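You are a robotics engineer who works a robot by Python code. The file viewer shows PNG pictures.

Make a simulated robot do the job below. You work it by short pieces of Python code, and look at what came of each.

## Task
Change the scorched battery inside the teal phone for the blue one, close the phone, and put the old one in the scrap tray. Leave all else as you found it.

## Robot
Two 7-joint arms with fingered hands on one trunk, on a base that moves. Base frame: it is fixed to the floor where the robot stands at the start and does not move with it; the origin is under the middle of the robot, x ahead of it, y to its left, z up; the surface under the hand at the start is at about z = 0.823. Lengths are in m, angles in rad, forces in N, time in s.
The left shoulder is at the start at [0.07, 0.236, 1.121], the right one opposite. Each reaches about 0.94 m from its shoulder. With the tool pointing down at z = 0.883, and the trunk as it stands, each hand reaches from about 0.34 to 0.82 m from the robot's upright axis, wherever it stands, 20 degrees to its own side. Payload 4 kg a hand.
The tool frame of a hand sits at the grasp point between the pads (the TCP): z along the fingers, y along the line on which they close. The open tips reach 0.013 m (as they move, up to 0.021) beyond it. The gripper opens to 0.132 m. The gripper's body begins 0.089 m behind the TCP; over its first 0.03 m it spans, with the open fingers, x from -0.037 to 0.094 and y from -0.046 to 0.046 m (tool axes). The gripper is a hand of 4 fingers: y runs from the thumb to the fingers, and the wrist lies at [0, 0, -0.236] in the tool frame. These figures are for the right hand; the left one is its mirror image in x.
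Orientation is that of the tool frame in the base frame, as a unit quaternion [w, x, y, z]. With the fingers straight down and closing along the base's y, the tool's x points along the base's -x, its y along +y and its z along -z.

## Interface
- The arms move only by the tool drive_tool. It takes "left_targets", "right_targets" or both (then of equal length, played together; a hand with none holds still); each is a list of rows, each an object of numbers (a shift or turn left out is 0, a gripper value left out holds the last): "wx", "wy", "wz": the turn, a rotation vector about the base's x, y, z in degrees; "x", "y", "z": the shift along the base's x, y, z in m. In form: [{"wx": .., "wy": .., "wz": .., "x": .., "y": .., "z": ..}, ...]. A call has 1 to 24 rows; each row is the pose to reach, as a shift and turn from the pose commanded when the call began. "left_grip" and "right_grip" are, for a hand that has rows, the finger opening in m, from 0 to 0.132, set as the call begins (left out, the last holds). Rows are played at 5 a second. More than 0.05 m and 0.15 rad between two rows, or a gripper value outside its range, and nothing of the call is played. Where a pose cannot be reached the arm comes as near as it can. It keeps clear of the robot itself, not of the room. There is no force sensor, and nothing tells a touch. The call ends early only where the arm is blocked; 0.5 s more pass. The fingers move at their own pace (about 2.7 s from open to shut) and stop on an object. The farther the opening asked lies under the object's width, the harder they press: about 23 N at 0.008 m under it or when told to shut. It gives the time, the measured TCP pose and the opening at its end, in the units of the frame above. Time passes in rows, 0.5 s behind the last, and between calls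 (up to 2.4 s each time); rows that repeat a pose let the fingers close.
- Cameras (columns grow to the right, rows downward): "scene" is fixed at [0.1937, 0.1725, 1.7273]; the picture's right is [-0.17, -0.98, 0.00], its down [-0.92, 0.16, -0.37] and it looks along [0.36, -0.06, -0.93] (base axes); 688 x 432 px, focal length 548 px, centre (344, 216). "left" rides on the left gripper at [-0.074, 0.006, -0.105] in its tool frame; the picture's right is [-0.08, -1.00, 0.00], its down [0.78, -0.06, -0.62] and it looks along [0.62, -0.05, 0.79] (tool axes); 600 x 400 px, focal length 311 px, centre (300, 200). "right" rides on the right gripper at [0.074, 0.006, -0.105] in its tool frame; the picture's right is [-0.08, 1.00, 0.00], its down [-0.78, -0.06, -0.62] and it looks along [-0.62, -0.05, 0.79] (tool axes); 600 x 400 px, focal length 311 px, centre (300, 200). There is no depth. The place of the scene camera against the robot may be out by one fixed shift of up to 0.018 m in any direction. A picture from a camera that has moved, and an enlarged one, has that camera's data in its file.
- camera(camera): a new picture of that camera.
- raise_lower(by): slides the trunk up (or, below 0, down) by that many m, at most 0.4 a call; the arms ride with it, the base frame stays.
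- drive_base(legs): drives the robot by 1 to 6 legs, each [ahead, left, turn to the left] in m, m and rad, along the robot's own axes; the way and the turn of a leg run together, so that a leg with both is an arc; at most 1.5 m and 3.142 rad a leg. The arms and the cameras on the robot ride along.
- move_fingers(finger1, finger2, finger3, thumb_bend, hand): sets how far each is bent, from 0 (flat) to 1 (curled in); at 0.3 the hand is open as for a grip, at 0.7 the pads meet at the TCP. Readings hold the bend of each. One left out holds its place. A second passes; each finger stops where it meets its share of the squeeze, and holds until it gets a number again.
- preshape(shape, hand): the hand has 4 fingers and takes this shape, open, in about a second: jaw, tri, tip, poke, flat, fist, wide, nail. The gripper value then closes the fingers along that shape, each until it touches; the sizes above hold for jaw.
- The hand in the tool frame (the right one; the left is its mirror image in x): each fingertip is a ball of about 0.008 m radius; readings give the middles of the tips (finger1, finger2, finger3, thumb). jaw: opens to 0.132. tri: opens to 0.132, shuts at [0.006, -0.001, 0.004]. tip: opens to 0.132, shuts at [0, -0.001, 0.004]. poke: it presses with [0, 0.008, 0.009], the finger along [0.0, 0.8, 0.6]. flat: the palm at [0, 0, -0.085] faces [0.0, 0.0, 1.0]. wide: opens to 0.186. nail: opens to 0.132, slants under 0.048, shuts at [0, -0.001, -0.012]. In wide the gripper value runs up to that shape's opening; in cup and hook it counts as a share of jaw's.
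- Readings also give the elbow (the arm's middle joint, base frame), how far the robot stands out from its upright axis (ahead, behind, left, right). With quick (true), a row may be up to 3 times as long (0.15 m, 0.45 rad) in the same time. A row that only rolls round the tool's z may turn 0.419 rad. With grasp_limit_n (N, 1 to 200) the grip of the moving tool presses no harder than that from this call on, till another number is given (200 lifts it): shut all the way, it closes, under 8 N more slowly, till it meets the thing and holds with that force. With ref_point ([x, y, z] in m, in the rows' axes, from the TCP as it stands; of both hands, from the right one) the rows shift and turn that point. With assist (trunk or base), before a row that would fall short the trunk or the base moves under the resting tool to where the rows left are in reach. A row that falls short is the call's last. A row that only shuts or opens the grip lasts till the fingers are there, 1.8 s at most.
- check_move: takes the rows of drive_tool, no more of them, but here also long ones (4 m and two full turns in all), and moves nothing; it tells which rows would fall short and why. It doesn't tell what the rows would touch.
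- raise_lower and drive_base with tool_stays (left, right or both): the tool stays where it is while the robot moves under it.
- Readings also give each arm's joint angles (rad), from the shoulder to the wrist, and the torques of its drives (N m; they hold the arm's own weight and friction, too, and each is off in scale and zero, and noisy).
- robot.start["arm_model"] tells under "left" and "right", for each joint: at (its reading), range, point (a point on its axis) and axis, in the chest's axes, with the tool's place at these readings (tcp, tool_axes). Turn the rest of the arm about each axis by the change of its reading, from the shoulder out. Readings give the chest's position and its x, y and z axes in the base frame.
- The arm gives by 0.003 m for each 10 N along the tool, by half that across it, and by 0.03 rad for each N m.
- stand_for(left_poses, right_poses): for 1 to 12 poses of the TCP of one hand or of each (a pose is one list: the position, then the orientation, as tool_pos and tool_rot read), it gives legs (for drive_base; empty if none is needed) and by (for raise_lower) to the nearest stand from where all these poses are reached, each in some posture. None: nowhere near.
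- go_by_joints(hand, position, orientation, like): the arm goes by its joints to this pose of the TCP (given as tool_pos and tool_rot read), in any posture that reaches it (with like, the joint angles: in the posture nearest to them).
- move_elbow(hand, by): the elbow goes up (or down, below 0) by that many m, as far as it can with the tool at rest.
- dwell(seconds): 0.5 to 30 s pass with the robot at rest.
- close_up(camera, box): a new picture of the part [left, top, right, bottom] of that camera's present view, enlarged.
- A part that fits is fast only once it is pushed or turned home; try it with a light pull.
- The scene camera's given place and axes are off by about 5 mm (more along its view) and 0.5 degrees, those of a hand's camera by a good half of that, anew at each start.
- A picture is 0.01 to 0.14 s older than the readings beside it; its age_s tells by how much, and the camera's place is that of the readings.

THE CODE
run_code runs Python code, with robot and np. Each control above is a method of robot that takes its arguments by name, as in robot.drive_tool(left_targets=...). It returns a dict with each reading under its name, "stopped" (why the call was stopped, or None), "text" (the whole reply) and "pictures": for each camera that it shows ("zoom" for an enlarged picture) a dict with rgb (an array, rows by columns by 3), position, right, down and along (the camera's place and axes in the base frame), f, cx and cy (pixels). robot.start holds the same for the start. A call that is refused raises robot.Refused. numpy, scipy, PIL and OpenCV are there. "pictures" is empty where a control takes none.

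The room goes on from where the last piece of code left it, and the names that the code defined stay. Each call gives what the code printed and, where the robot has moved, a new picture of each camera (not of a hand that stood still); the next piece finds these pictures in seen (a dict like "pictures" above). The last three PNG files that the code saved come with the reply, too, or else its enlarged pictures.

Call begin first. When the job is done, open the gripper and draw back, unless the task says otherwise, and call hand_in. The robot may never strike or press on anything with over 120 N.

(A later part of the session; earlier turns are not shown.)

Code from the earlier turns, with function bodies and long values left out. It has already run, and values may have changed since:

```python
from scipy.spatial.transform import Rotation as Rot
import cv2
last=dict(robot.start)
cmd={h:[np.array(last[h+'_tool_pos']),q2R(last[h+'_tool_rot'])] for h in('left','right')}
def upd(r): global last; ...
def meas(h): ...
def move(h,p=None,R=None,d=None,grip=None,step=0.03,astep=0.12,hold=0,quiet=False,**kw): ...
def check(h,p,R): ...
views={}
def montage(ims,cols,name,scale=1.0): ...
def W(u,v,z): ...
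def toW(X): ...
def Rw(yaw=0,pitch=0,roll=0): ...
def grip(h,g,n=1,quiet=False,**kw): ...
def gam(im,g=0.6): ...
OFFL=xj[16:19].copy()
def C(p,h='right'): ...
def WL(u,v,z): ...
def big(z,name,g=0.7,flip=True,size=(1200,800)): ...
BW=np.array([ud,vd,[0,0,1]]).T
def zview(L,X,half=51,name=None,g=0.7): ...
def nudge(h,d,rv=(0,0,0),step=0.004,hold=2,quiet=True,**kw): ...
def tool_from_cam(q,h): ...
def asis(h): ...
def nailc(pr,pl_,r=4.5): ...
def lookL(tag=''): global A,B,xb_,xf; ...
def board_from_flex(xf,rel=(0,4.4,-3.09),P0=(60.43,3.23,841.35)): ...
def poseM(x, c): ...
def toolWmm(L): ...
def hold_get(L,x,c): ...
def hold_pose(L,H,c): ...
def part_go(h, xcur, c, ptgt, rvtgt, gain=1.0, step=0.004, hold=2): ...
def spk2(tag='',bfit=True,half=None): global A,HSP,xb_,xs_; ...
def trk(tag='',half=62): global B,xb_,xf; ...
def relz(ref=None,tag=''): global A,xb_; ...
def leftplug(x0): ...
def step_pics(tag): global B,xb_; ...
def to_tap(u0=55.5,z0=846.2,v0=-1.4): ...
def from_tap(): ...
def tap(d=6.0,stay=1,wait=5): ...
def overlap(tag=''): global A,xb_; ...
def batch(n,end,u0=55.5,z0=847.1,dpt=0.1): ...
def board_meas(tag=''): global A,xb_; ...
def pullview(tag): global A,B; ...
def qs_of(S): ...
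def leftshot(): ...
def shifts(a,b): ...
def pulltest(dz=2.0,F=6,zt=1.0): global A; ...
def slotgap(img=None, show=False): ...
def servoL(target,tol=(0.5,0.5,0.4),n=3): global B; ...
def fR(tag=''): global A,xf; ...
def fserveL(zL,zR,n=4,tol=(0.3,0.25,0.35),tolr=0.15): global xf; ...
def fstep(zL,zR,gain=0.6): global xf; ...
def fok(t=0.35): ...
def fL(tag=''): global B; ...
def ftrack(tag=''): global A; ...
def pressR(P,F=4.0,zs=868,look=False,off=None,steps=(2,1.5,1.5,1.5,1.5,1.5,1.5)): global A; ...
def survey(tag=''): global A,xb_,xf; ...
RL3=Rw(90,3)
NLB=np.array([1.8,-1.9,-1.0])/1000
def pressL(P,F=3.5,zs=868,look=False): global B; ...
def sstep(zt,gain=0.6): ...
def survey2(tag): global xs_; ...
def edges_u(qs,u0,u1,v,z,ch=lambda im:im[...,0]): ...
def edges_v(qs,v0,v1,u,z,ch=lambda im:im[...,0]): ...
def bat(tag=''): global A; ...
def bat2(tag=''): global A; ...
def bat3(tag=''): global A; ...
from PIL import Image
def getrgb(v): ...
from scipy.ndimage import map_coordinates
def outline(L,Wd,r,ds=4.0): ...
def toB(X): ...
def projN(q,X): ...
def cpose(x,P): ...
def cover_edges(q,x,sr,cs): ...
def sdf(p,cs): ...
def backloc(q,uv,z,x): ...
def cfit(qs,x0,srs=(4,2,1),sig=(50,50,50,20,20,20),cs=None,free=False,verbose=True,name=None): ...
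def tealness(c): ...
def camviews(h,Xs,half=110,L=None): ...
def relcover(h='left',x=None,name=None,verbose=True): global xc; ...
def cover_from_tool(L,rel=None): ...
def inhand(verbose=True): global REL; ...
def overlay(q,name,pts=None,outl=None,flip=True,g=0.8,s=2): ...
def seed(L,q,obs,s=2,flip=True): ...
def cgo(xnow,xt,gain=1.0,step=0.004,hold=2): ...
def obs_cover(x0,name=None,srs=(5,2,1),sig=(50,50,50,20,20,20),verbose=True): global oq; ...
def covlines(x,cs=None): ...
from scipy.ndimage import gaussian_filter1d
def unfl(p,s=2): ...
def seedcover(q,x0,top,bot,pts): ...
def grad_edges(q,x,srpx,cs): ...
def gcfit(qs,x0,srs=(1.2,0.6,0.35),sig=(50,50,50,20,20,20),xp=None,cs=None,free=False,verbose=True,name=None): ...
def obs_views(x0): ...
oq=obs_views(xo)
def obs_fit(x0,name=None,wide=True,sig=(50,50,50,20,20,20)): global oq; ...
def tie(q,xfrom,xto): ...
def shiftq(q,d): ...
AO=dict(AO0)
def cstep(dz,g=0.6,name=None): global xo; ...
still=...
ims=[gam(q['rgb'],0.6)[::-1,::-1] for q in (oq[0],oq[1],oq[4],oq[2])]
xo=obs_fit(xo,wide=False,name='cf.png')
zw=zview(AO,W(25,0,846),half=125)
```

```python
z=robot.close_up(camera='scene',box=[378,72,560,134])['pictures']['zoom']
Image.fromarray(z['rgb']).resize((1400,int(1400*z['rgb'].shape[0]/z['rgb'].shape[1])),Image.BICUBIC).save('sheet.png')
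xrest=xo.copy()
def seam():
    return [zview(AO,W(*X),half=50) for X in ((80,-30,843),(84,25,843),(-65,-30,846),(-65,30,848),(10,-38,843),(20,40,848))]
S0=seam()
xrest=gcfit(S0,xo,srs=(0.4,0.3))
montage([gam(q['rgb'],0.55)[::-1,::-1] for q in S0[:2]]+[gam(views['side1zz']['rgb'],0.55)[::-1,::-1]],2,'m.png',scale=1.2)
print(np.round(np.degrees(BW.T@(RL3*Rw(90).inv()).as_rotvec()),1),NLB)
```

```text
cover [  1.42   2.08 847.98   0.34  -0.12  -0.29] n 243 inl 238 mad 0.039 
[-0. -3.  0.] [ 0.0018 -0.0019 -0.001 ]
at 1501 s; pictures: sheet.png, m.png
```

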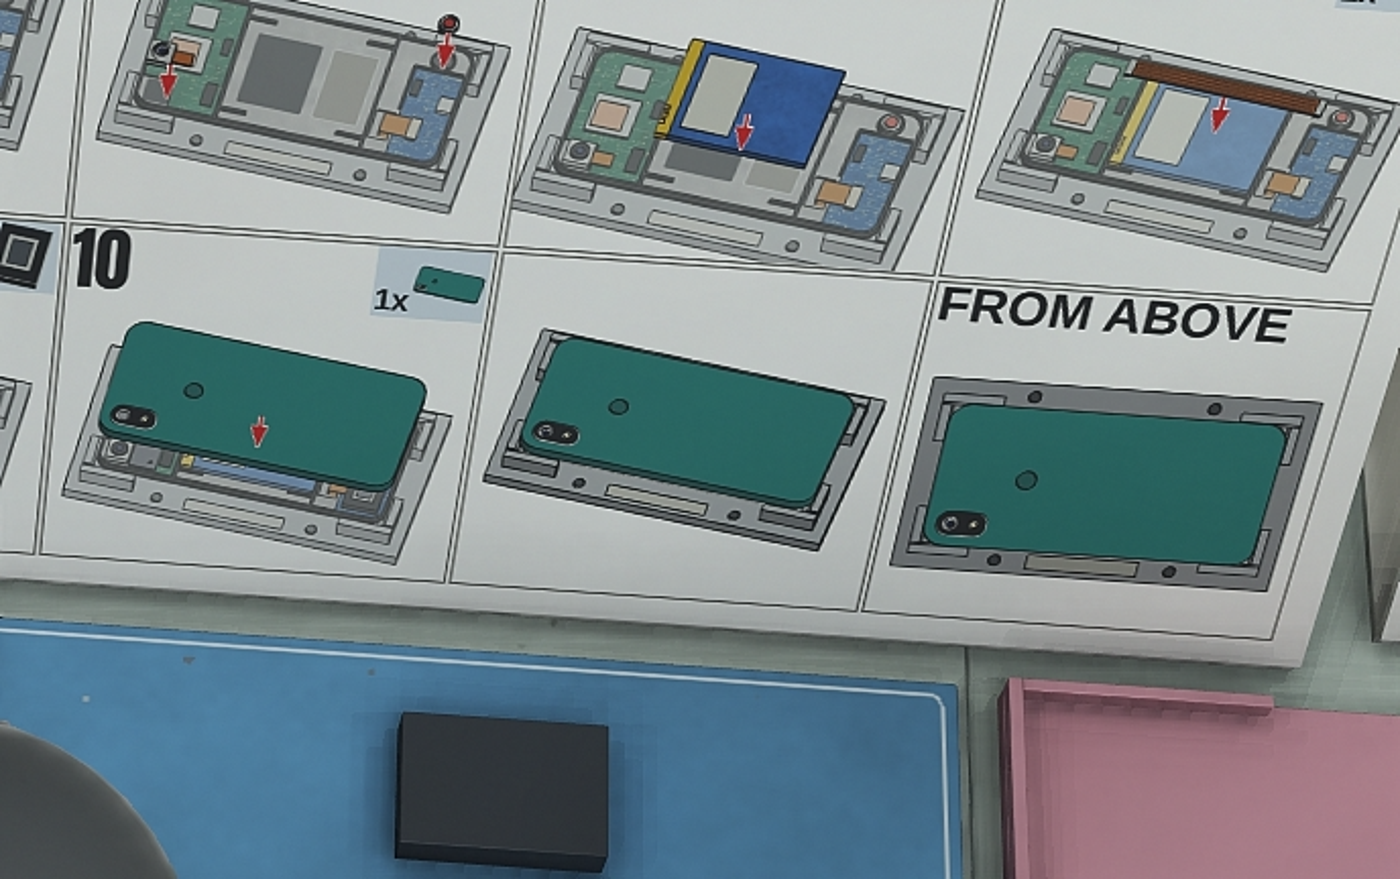

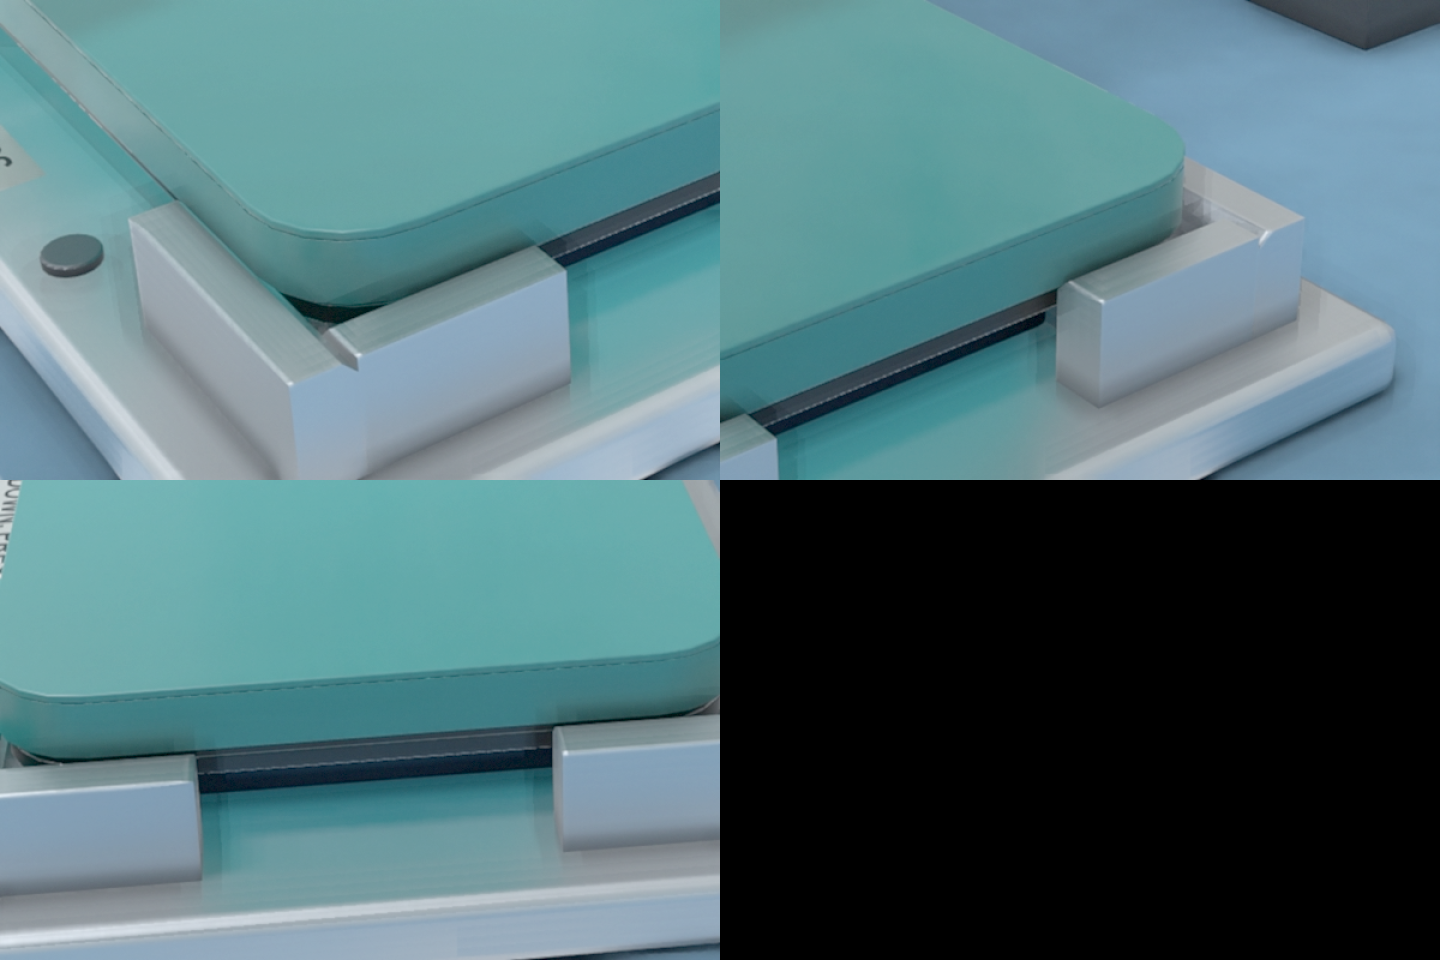

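```python
qs1=C(views['side1']); p1,R1=tool_from_cam(qs1,'right')
print(np.round(toW(p1),1),np.round(np.degrees(BW.T@(R1*Rw(90).inv()).as_rotvec()),2), views['side1zz']['cx'],views['side1zz']['cy'],views['side1z']['cx'],views['side1z']['cy'])
move('left',WL(-60,0,930),Rw(90),quiet=True,step=0.015)
move('right',p1+BW@np.array([-3,-1,0])/1000,R1,step=0.012,hold=3)
def samebox(h,ref):
    k=311/ref['f'] if False else views['side1']['f']/ref['f']
    l=300-ref['cx']*k; t=200-ref['cy']*k
    return robot.close_up(camera=h,box=[int(round(l)),int(round(t)),int(round(l+600*k)),int(round(t+400*k))])['pictures']['zoom']
n1=samebox('right',views['side1z']); n2=samebox('right',views['side1zz'])
montage([gam(q['rgb'],0.6)[::-1,::-1] for q in (views['side1z'],n1,views['side1zz'],n2)],2,'m.png',scale=1.2)
```

```text
[142.2  -0.  900.2] [ 0.39 29.87 -1.05] 267.6 513.5 283.6 350.0
 right t 1504.8 pos [ 0.4438 -0.0182  0.8996] err mm [-0.1 -0.4 -0.6] rot err [0.3  0.29 0.07] gap 0.12 stop None
at 1505 s; pictures: scene, right, left, m.png
```

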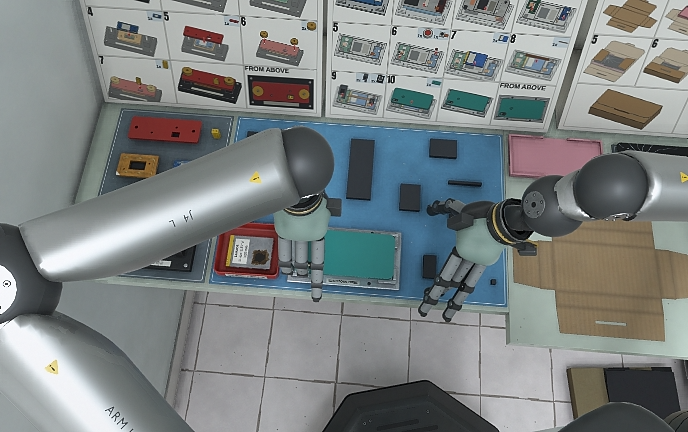

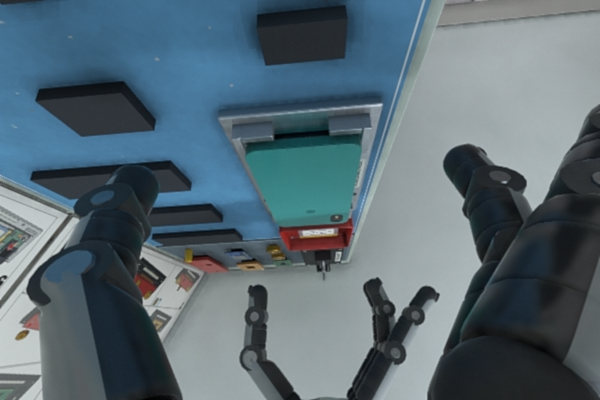

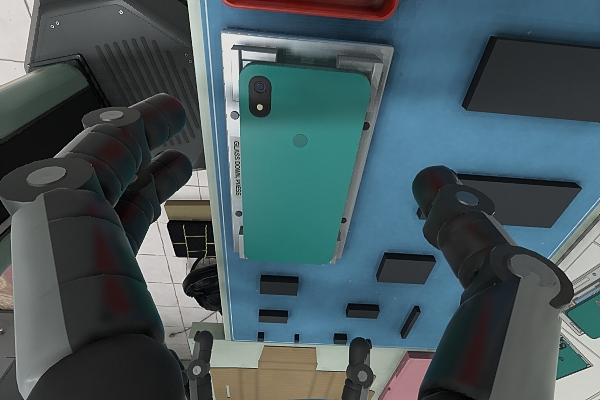

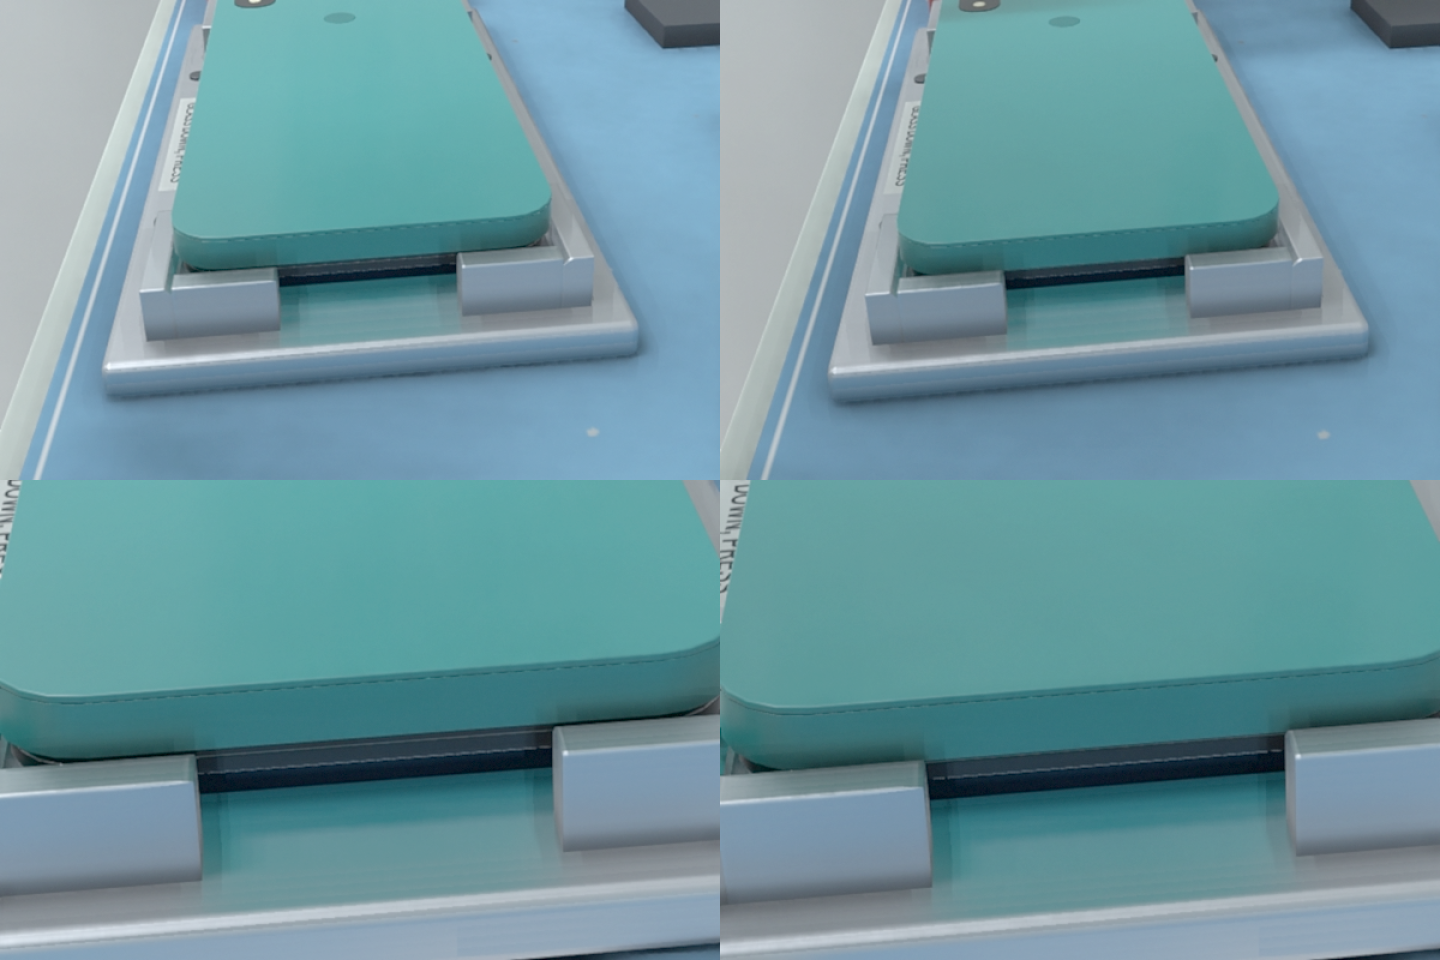

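```python
def edge_y(q,x0,x1,yf,half=7,sign=1,ch=1,ridge=False):
    im=gam(q['rgb'],0.6)[::-1,::-1].astype(float)[...,ch]; xs=np.arange(x0,x1); s=np.arange(-half,half+0.01,0.25)
    pr=np.mean([map_coordinates(im,[yf(x)+s,np.full(len(s),x)],order=1) for x in xs],0)
    g=gaussian_filter1d(pr,3,order=1)*sign if not ridge else -gaussian_filter1d(pr,3,order=2)*sign
    i=np.argmax(g[3:-3])+3; d=(g[i-1]-g[i+1])/(2*(g[i-1]-2*g[i]+g[i+1])); return s[i]+d*0.25
def seamz(q,dy=0,dx=0):
    yb=lambda x:232+dy-(x-dx-170)*0.0665   # skirt bottom edge
    yd=lambda x:249.5+dy-(x-dx-170)*0.074   # dashed line on the display
    yk=lambda x:265+dy-(x-dx-170)*0.078    # lower edge of black
    out=[]
    for (a,b) in ((200,290),(350,440)):
        a+=dx;b+=dx
        out.append([edge_y(q,a,b,yb,9,-1),edge_y(q,a,b,yd,5,1,ridge=True),edge_y(q,a,b,yk,6,1)])
    return np.array(out)
print('ref',np.round(seamz(views['side1zz'],-5,-8),2).tolist()); print('now',np.round(seamz(n2),2).tolist())
base1,base2=n1,n2
upd(robot.preshape(shape='nail',hand='left'))
grip('left',0.0,8,grasp_limit_n=200)
def overL(P,dz): return WL(P[0]+2.3,P[1]-2,P[2]+2+dz)-RL3.apply(NLB)
PC=np.array([1.5,2.0,848.3])
move('left',overL(PC,30),RL3,quiet=True,step=0.015)
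move('left',overL(PC,5),RL3,step=0.005,hold=2)
n1=samebox('right',views['side1z']); n2=samebox('right',views['side1zz']); print('now',np.round(seamz(n2),2).tolist())
A=asis('right'); za=zview(A,W(0,2,855),half=90,name='za.png')
```

```text
ref [[-2.84, -0.3, 1.82], [-4.2, -0.64, 1.95]]
now [[0.67, -0.99, 1.47], [-1.16, -2.16, 0.79]]
left ask 0.0 gap 0.0 bend [0.26, 0.77, 0.2, 0.9] tips [[-0.0227, 0.0777, 0.0041], [0.0, 0.0031, -0.0118], [0.0231, 0.0839, 0.0007], [-0.0001, -0.0076, -0.0133]]
 left t 1515.9 pos [0.4776 0.1152 0.8526] err mm [1.2 1.4 0.7] rot err [0.   0.2  0.08] gap 0.0 stop None
now [[3.03, 1.35, 3.72], [1.28, -0.06, 2.81]]
at 1516 s; pictures: scene, left, za.png
```

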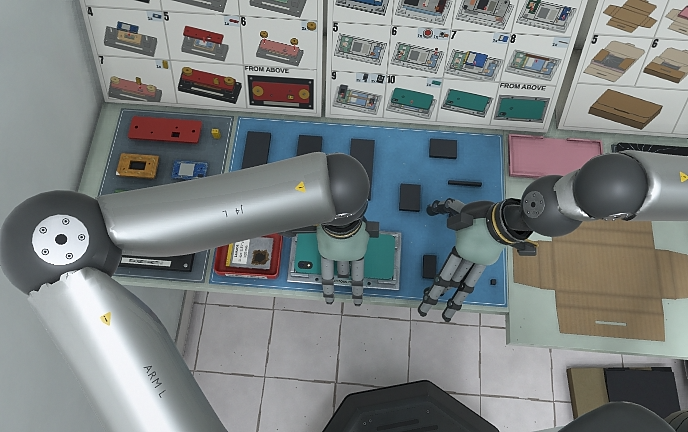

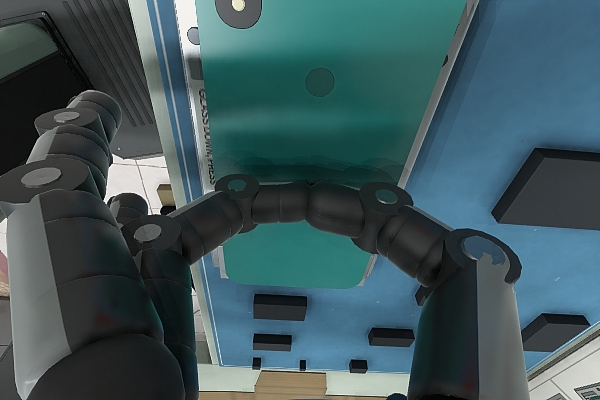

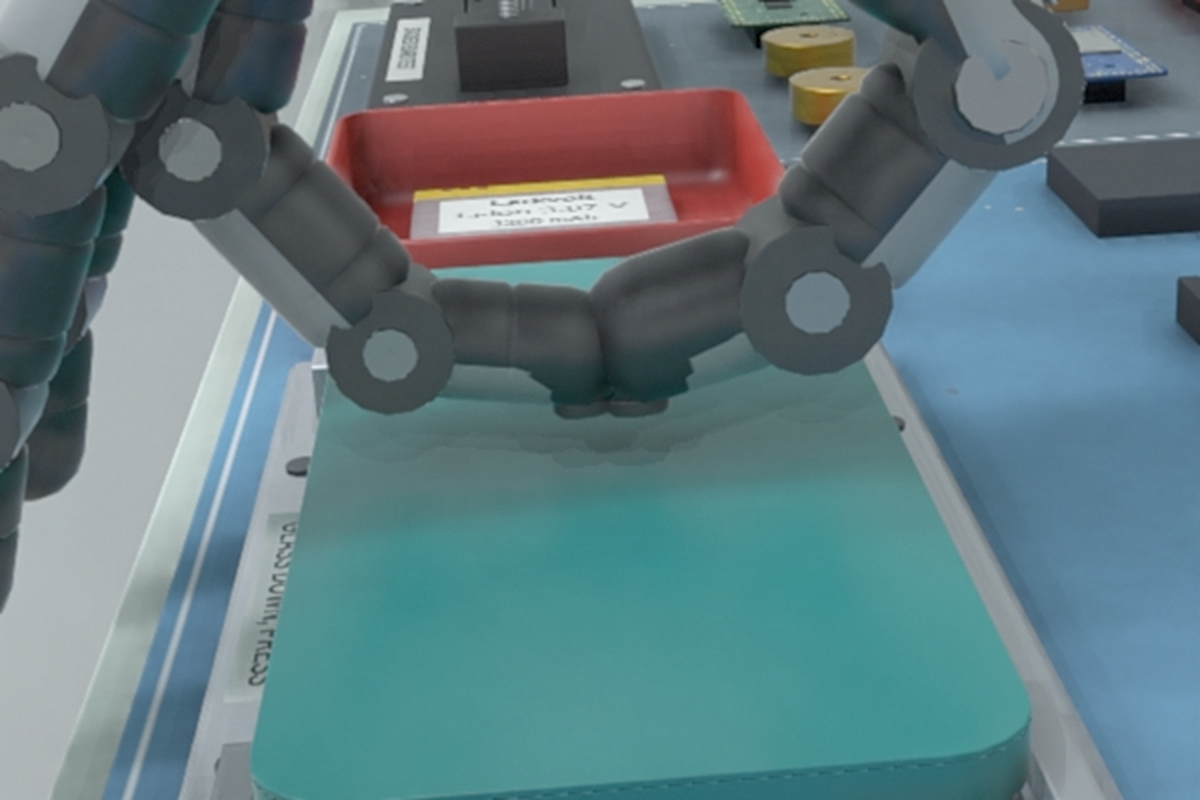

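```python
B=relcover(x=np.array([-1.5,4,851.5,-0.5,0,0]))
Rt=Rot.from_rotvec(np.radians(B['rel'][1])); nl=B['rel'][0]+Rt.apply(BW.T@Rw(90).apply(NLB)*1000); print('nail in cover',np.round(nl,1))
if np.abs(nl[:2]).max()>1.5 and np.abs(nl[:2]).max()<8: nudge('left',[-nl[0]*0.8,-nl[1]*0.8,0],hold=1)
def gap(q=None):
    q=q or samebox('right',views['side1zz']); s=seamz(q,dy=2); return np.round(s[:,0]-s[:,1],2), np.round(s[:,1],2), q
t0=last['left_joint torques'][0]; log=[]
nudge('left',[0,0,-max(nl[2]-1.5,0.5)],step=0.002,hold=1)
for k in range(14):
    nudge('left',[0,0,-1.5],step=0.0015,hold=1); dt=t0-last['left_joint torques'][0]
    g,d,q=gap(); log.append(q)
    print('cmd z',round(toW(cmd['left'][0]-OFFL)[2],1),'read',np.round(toW(meas('left')[0]-OFFL),1),'drop',round(dt,2),'gap',g,'dash',d,last['left_bend'])
    if dt>8.5: break
upd(robot.dwell(seconds=1.0)); print(gap()[:2], t0-last['left_joint torques'][0])
za=zview(A,W(0,2,855),half=90,name='za.png')
```

```text
cover [ -3.     2.9  853.32  -0.54  -0.47  -0.32] n 148 inl 138 mad 0.031 
TCP in cover [ 0.97 -2.62  3.87] rot [ 0.59 -3.91 -0.31] tips [[-21.8, -80.1, -2.6], [0.2, -5.8, 15.6], [23.8, -80.5, 0.5], [0.0, 4.8, 17.2]]
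nail in cover [ 2.7 -0.7  5. ]
cmd z 849.2 read [  1.2  -0.2 849.7] drop 0.26 gap [1.71 1.21] dash [-0.99 -2.38] [0.26, 0.77, 0.26, 0.9]
cmd z 847.7 read [ -0.9  -2.5 848. ] drop 0.5 gap [1.71 1.2 ] dash [-1.12 -2.48] [0.26, 0.77, 0.26, 0.9]
cmd z 846.2 read [ -0.9  -2.1 847.8] drop 1.48 gap [ 0.88 -0.21] dash [ 0.62 -0.71] [0.26, 0.77, 0.26, 0.9]
cmd z 844.7 read [ -0.8  -2.  847.5] drop 2.48 gap [ 0.52 -0.58] dash [-0.08 -1.4 ] [0.26, 0.77, 0.26, 0.9]
cmd z 843.2 read [  0.4  -1.2 847.3] drop 3.15 gap [ 0.54 -0.53] dash [ 0.82 -0.47] [0.26, 0.77, 0.26, 0.9]
cmd z 841.7 read [  0.4  -1.3 847.2] drop 4.18 gap [ 0.58 -0.5 ] dash [ 0.3  -1.05] [0.26, 0.77, 0.26, 0.9]
cmd z 840.2 read [  0.4  -1.  846.8] drop 5.22 gap [ 0.63 -0.46] dash [-0.78 -2.03] [0.26, 0.77, 0.26, 0.91]
cmd z 838.7 read [  0.2  -2.7 847.2] drop 7.29 gap [ 0.66 -0.38] dash [-3.26 -4.62] [0.26, 0.77, 0.26, 0.91]
cmd z 837.2 read [  0.3  -2.5 846.7] drop 8.9 gap [ 0.9  -0.27] dash [-1.95 -3.17] [0.26, 0.77, 0.26, 0.91]
(array([ 0.8 , -0.41]), array([-2.2 , -3.37])) 8.37
at 1523 s; pictures: scene, left, za.png
```

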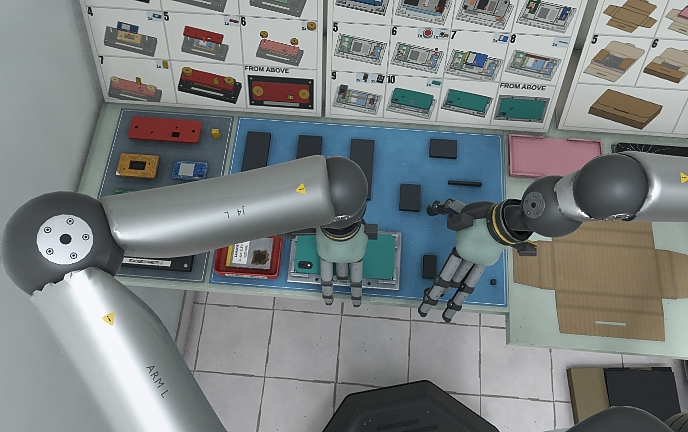

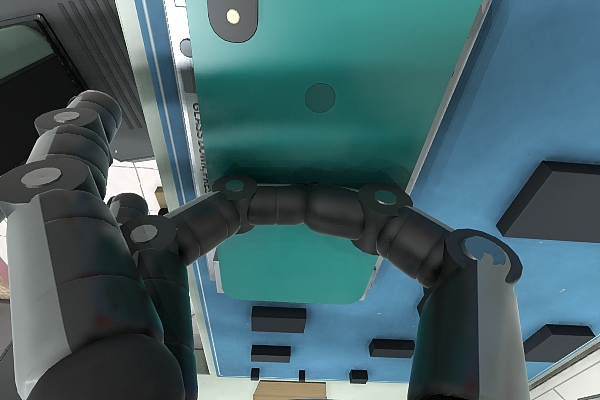

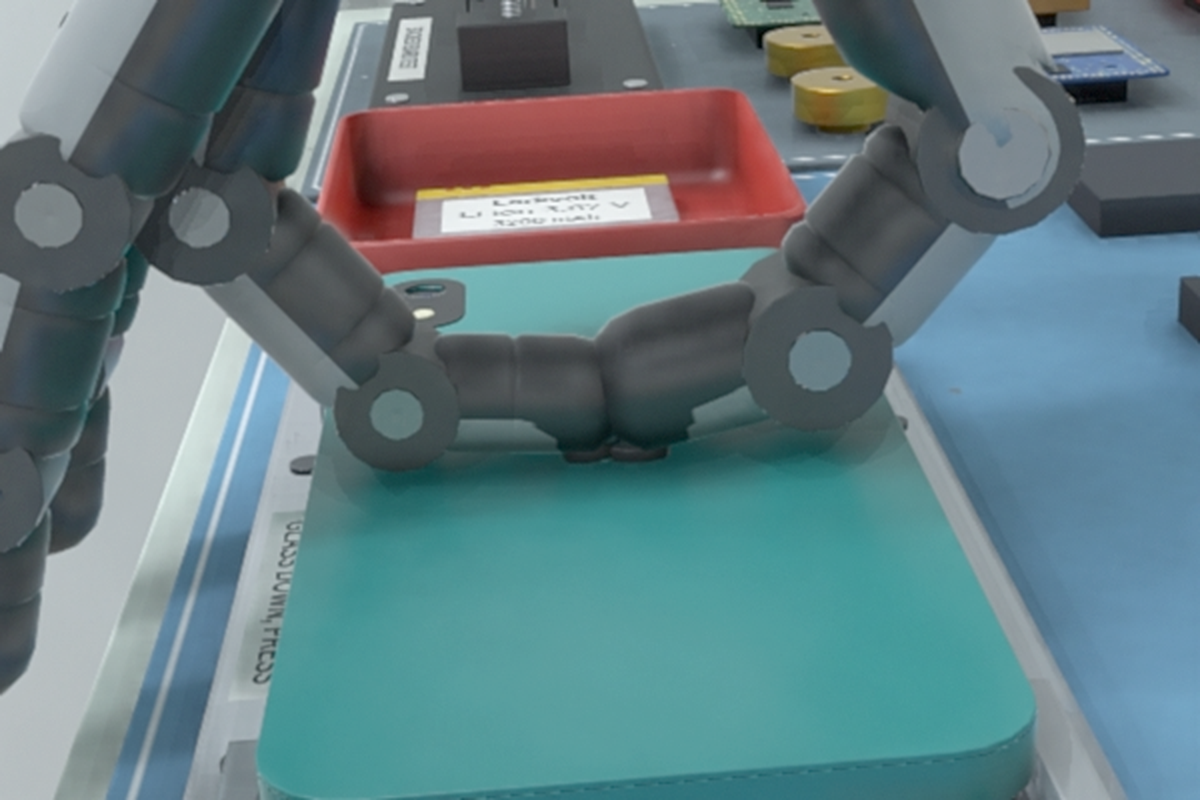

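```python
for k in range(5):
    nudge('left',[0,0,3],step=0.0015,hold=1); g,d,q=gap(); print(round(toW(cmd['left'][0]-OFFL)[2],1),round(t0-last['left_joint torques'][0],2),g,d)
nudge('left',[0,0,40],step=0.01,hold=2)
g,d,n2=gap(); print(g,d); n1=samebox('right',views['side1z'])
montage([gam(q['rgb'],0.6)[::-1,::-1] for q in (views['side1z'],n1,views['side1zz'],n2)],2,'m.png',scale=1.2)
```

```text
840.2 4.9 [ 0.62 -0.64] [-2.66 -3.82]
843.2 3.47 [ 0.29 16.14] [ -3.68 -21.98]
846.2 0.86 [-1.74 -2.91] [-2.57 -3.81]
849.2 -0.02 [-2.79 -3.34] [-3.14 -4.62]
852.2 -0.63 [-2.77 -3.78] [-2.89 -4.06]
[-2.96 -0.82] [-4.04 -1.76]
at 1528 s; pictures: scene, left, m.png
```

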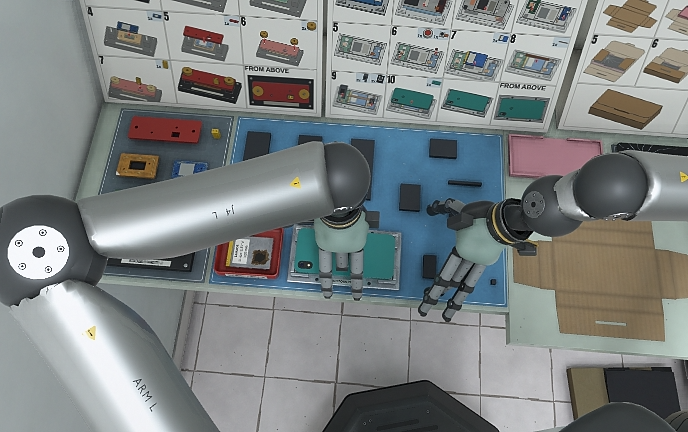

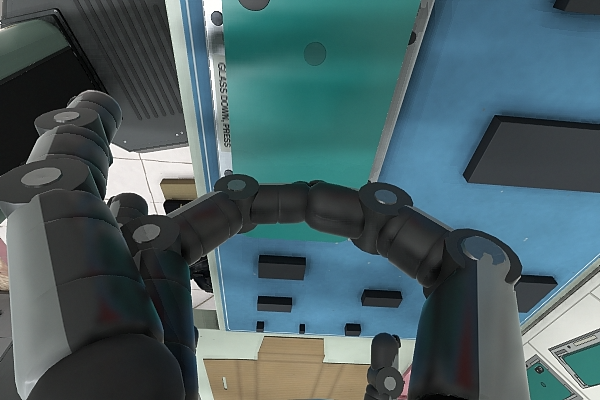

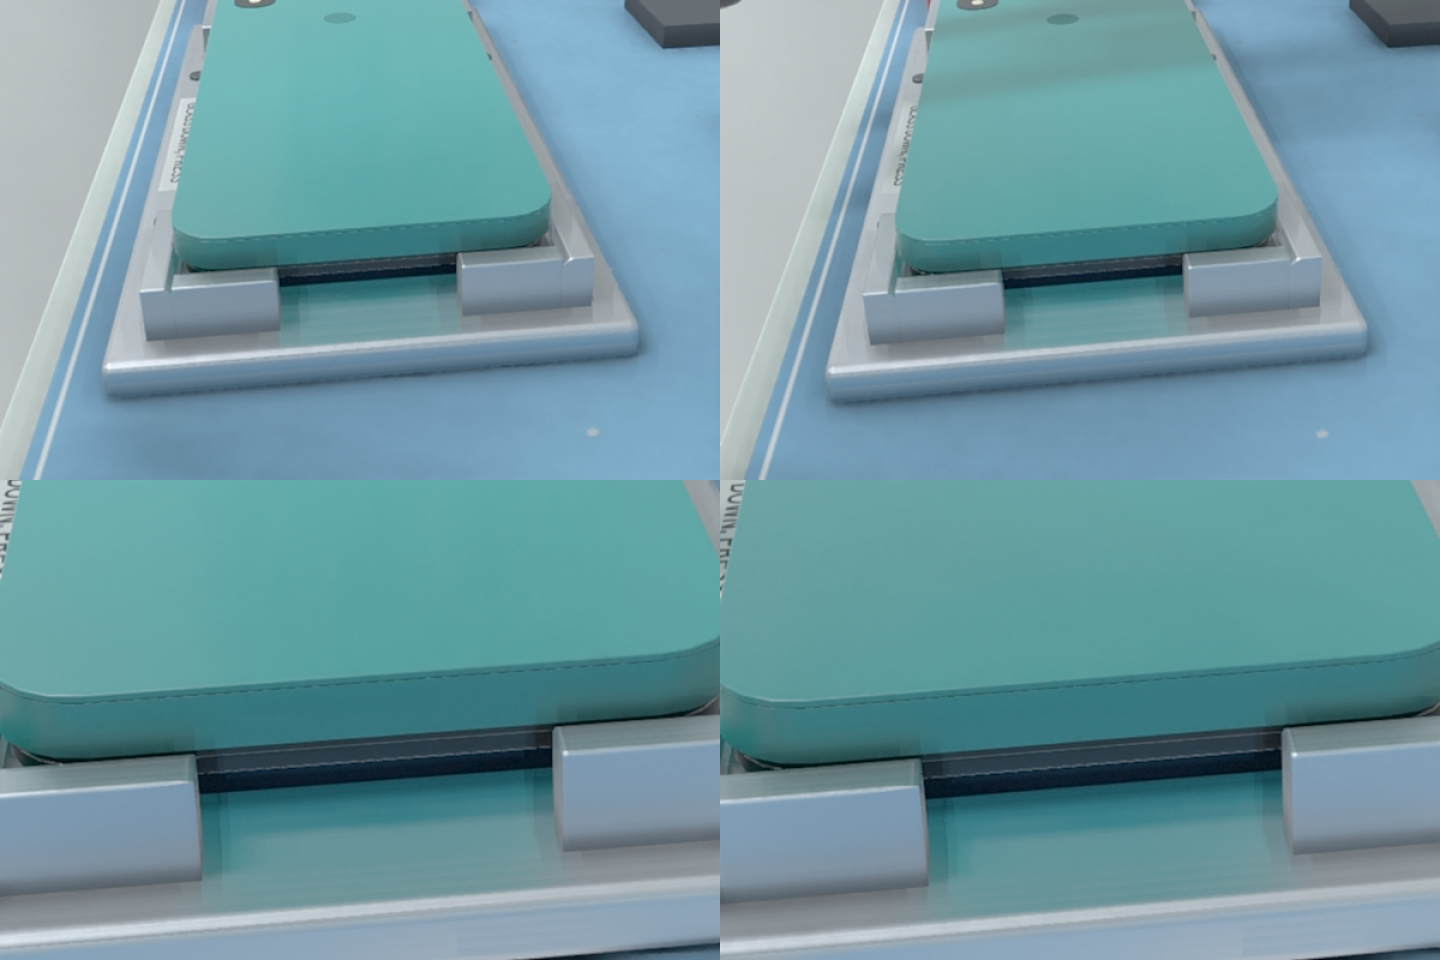

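```python
move('left',WL(-120,0,935),Rw(90,10),quiet=True,step=0.015,hold=2)
upd(robot.dwell(seconds=2.0))
n2=samebox('right',views['side1zz']); n1=samebox('right',views['side1z'])
def fl(q): return gam(q['rgb'],0.6)[::-1,::-1].copy()
R_,N_=fl(views['side1zz']),fl(n2)
# align on the holder only
mask=np.zeros((400,600),np.uint8); mask[245:385,5:160]=1; mask[222:340,468:595]=1; mask[350:372,160:468]=1
g=lambda a:cv2.GaussianBlur(a.mean(2).astype(np.float32),(0,0),1.2)
M=np.array([[1,0,6],[0,1,3]],np.float32)
cc,M=cv2.findTransformECC(g(R_),g(N_),M,cv2.MOTION_AFFINE,(3,200,1e-6),mask,5); print(cc,M)
Nw=cv2.warpAffine(N_,M,(600,400),flags=cv2.INTER_CUBIC+cv2.WARP_INVERSE_MAP)
def prof(im,a,b):
    s=np.arange(-75,45,0.25); return s,np.mean([map_coordinates(im.astype(float)[...,1],[227-(x-162)*0.07+s,np.full(len(s),x)],order=1) for x in range(a,b)],0)
import matplotlib; matplotlib.use('Agg'); import matplotlib.pyplot as plt
fig,ax=plt.subplots(2,1,figsize=(13,7))
for k,(a,b) in enumerate(((200,260),(370,430))):
    for im,l in ((R_,'start'),(Nw,'now')): ax[k].plot(*prof(im,a,b),label=l)
    ax[k].legend()
fig.savefig('pr.png')
montage([R_[130:330],Nw[130:330]],1,'m.png',scale=2.2)
```

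```text
0.9936860685687162 [[ 1.0094  0.013   0.7469]
 [-0.0078  1.0153  3.3962]]
Traceback (most recent call last):
  File "code304", line 14, in <module>
    import matplotlib; matplotlib.use('Agg'); import matplotlib.pyplot as plt
    ^^^^^^^^^^^^^^^^^
ModuleNotFoundError: No module named 'matplotlib'
at 1533 s; pictures: scene, left, 11324_zoom.png, 11325_zoom.png
```

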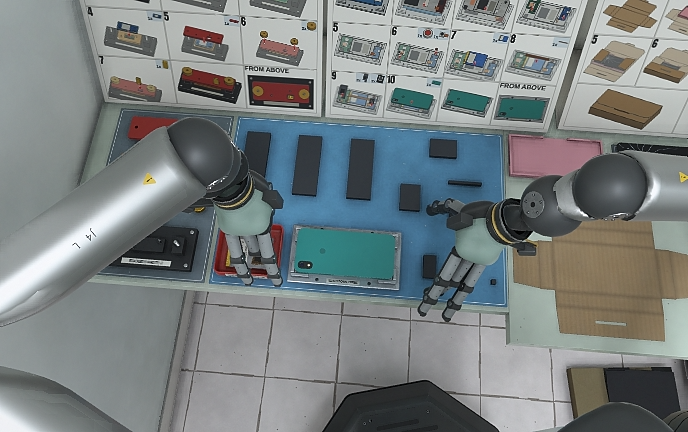

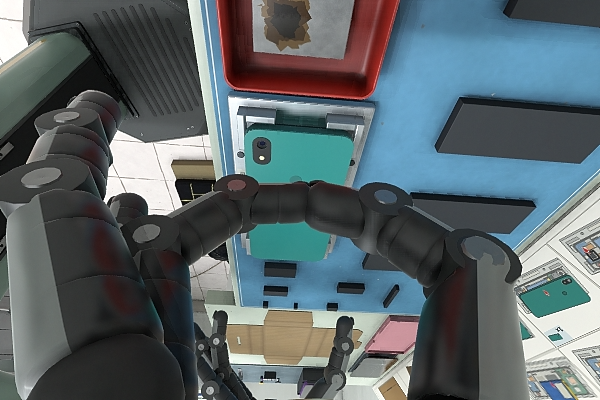

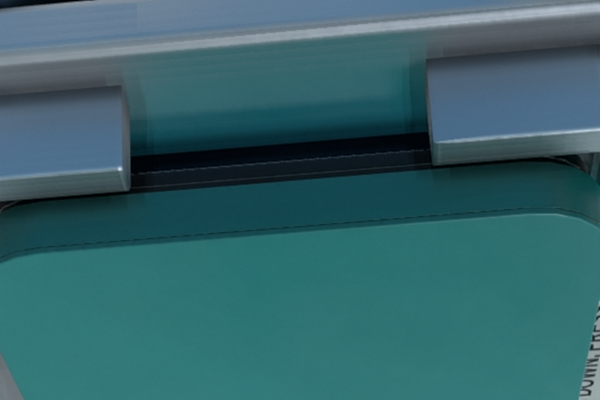

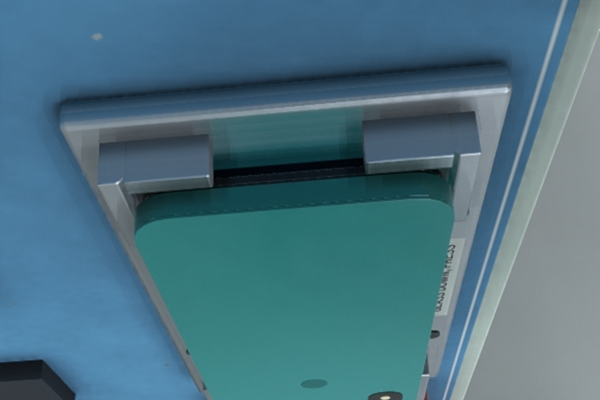

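```python
def feats(im,a,b):
    s,p=prof(im,a,b); out=[]
    d1=gaussian_filter1d(p,3,order=1); d2=gaussian_filter1d(p,3,order=2)
    def pk(g,lo,hi):
        m=(s>=lo)&(s<=hi); i=np.where(m)[0][np.argmax(g[m])]; return round(s[i]+0.25*(g[i-1]-g[i+1])/(2*(g[i-1]-2*g[i]+g[i+1])),2)
    return dict(top=pk(d2,-62,-45),skirt=pk(-d1,-9,4),dash=pk(-d2,12,23),black=pk(d1,28,42))
for a,b in ((200,260),(370,430)): print('start',feats(R_,a,b),'\nnow  ',feats(Nw,a,b))
montage([R_[130:330],Nw[130:330]],1,'m.png',scale=2.2)
```

```text
start {'top': np.float64(-48.76), 'skirt': np.float64(-2.54), 'dash': np.float64(16.92), 'black': np.float64(34.28)} 
now   {'top': np.float64(-48.48), 'skirt': np.float64(-2.41), 'dash': np.float64(17.0), 'black': np.float64(34.35)}
start {'top': np.float64(-49.32), 'skirt': np.float64(-3.48), 'dash': np.float64(15.86), 'black': np.float64(33.07)} 
now   {'top': np.float64(-48.93), 'skirt': np.float64(-3.18), 'dash': np.float64(16.16), 'black': np.float64(33.39)}
at 1533 s; pictures: m.png
```

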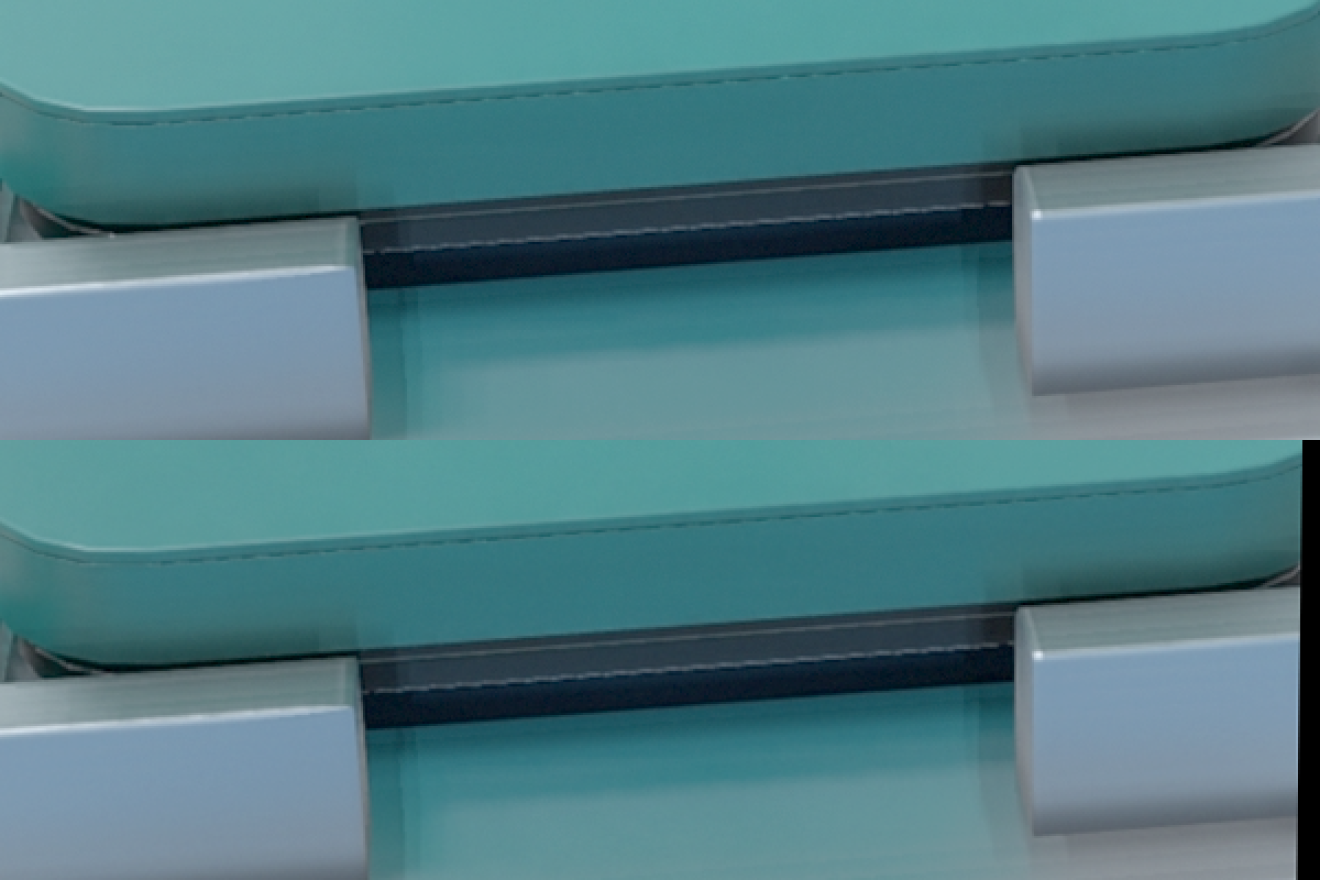

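```python
move('left',WL(-170,0,930),Rw(90,28),quiet=True,step=0.015)
upd(robot.preshape(shape='jaw',hand='left'))
grip('left',0.132,6,quiet=True)
B=asis('left')
z1=zview(B,W(-84,2,843),half=70); z2=zview(B,W(-160,0,835),half=150)
montage([gam(z1['rgb'],0.6)[::-1,::-1],gam(z2['rgb'],0.7)[::-1,::-1]],2,'m.png',scale=1.2)
print({k:(np.round(v,3) if not isinstance(v,(dict,str)) and v is not None else '') for k,v in robot.start.items() if k in ('left_tool_pos','left_tool_rot','right_tool_pos','right_tool_rot','chest position','robot x, y, heading')})
print(last['chest position'],last['robot x, y, heading'],last['left_tool_pos'],last['right_tool_pos'])
```

```text
{'left_tool_pos': array([0.59 , 0.356, 1.008]), 'left_tool_rot': array([ 0.   ,  0.001,  1.   , -0.001]), 'right_tool_pos': array([ 0.573, -0.099,  1.02 ]), 'right_tool_rot': array([-0.001, -0.001,  1.   ,  0.   ]), 'robot x, y, heading': array([ 0.002, -0.001, -0.   ]), 'chest position': array([0.003, 0.001, 1.12 ])}
[0.0315, 0.0322, 1.1238] [0.031, 0.0332, 0.003] [0.5188, 0.28, 0.9282] [0.4438, -0.0173, 0.8994]
at 1537 s; pictures: scene, left, m.png
```

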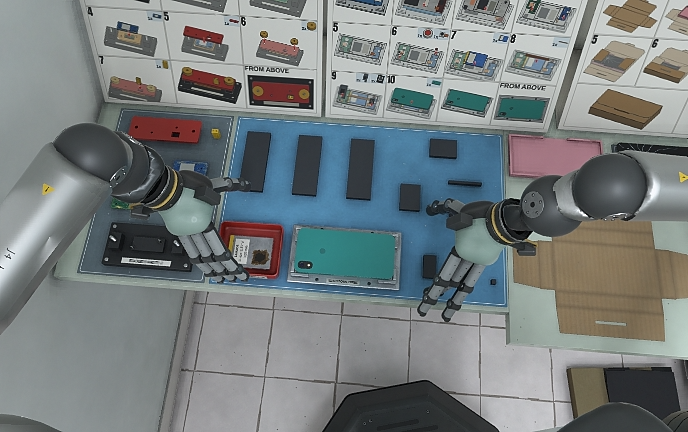

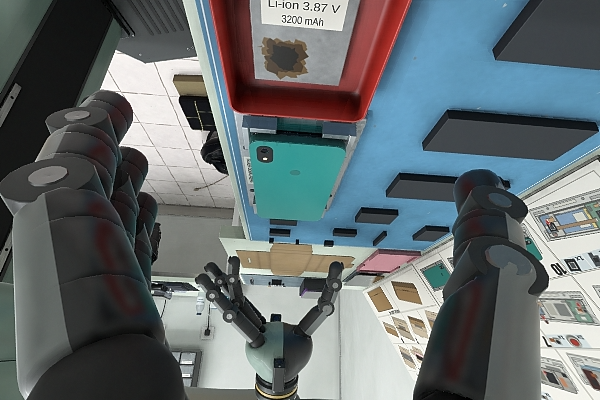

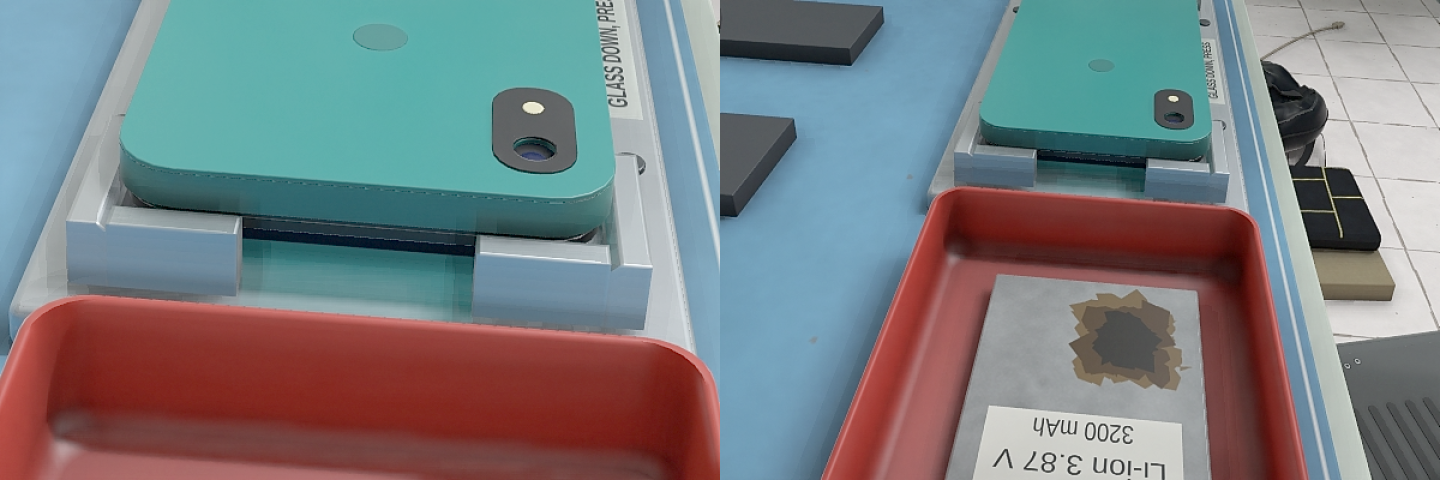

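```python
move('right',d=[0,0,0.10],quiet=True,step=0.02)
upd(robot.preshape(shape='jaw',hand='right'))
grip('right',0.132,6,quiet=True,grasp_limit_n=200)
move('left',d=[0,0,0.09],quiet=True,step=0.02)
pr=np.array([0.40,-0.20,1.05]); pl=np.array([0.42,0.42,1.05])
print(check('right',pr,Rw(80,-10)).split('\n')[0]); print(check('left',pl,Rw(90,10)).split('\n')[0])
move('right',pr,Rw(80,-10),step=0.025,hold=2)
move('left',pl,Rw(90,10),step=0.025,hold=2)
upd(robot.dwell(seconds=2.0))
now=robot.camera(camera='scene')['pictures']['scene']['rgb']; st=robot.start['pictures']['scene']['rgb']
montage([cv2.resize(a[70:350],None,fx=2,fy=2,interpolation=cv2.INTER_CUBIC) for a in (st,now)],1,'m.png')
print(last['left_finger_gap'],last['right_finger_gap'])
```

```text
every row is in reach
left hand would fall short: row 2 (row 2: joint 3, 5 at its end (1 is at the shoulder); short by 0.042 m and 0.07 rad; another posture of the arm reaches the last pose; with assist the robot looks for a place from which the rows are in reach)
 right t 1544.9 pos [ 0.3976 -0.1984  1.0524] err mm [-2.4  1.6  2.4] rot err [ 0.32  0.12 -0.27] gap 0.1318 stop None
NOTE: left hand out of reach, approached as far as the arm can: row 7 (row 7: joint 3, 5 at its end (1 is at the shoulder); short by 0.02 m and 0.035 rad)
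STOP left t 1546.7 pos [0.445  0.3867 1.0427] err mm [ 25.  -33.3  -7.3] rot err [-4.04  0.97 -0.01] gap 0.1316 stop None
Traceback (most recent call last):
  File "code307", line 8, in <module>
    move('left',pl,Rw(90,10),step=0.025,hold=2)
    ~~~~^^^^^^^^^^^^^^^^^^^^^^^^^^^^^^^^^^^^^^^
  File "code4", line 45, in move
    return play(h,poses,grip,quiet,**kw)
  File "code10", line 19, in play
    report(h,'STOP'); sync(h); raise RuntimeError('stopped: '+str(r['stopped'])+ex)
                               ^^^^^^^^^^^^^^^^^^^^^^^^^^^^^^^^^^^^^^^^^^^^^^^^^^^^
RuntimeError: stopped: Noneleft hand out of reach, approached as far as the arm can: row 7 (row 7: joint 3, 5 at its end (1 is at the shoulder); short by 0.02 m and 0.035 rad)
at 1547 s; pictures: scene, right, left
```

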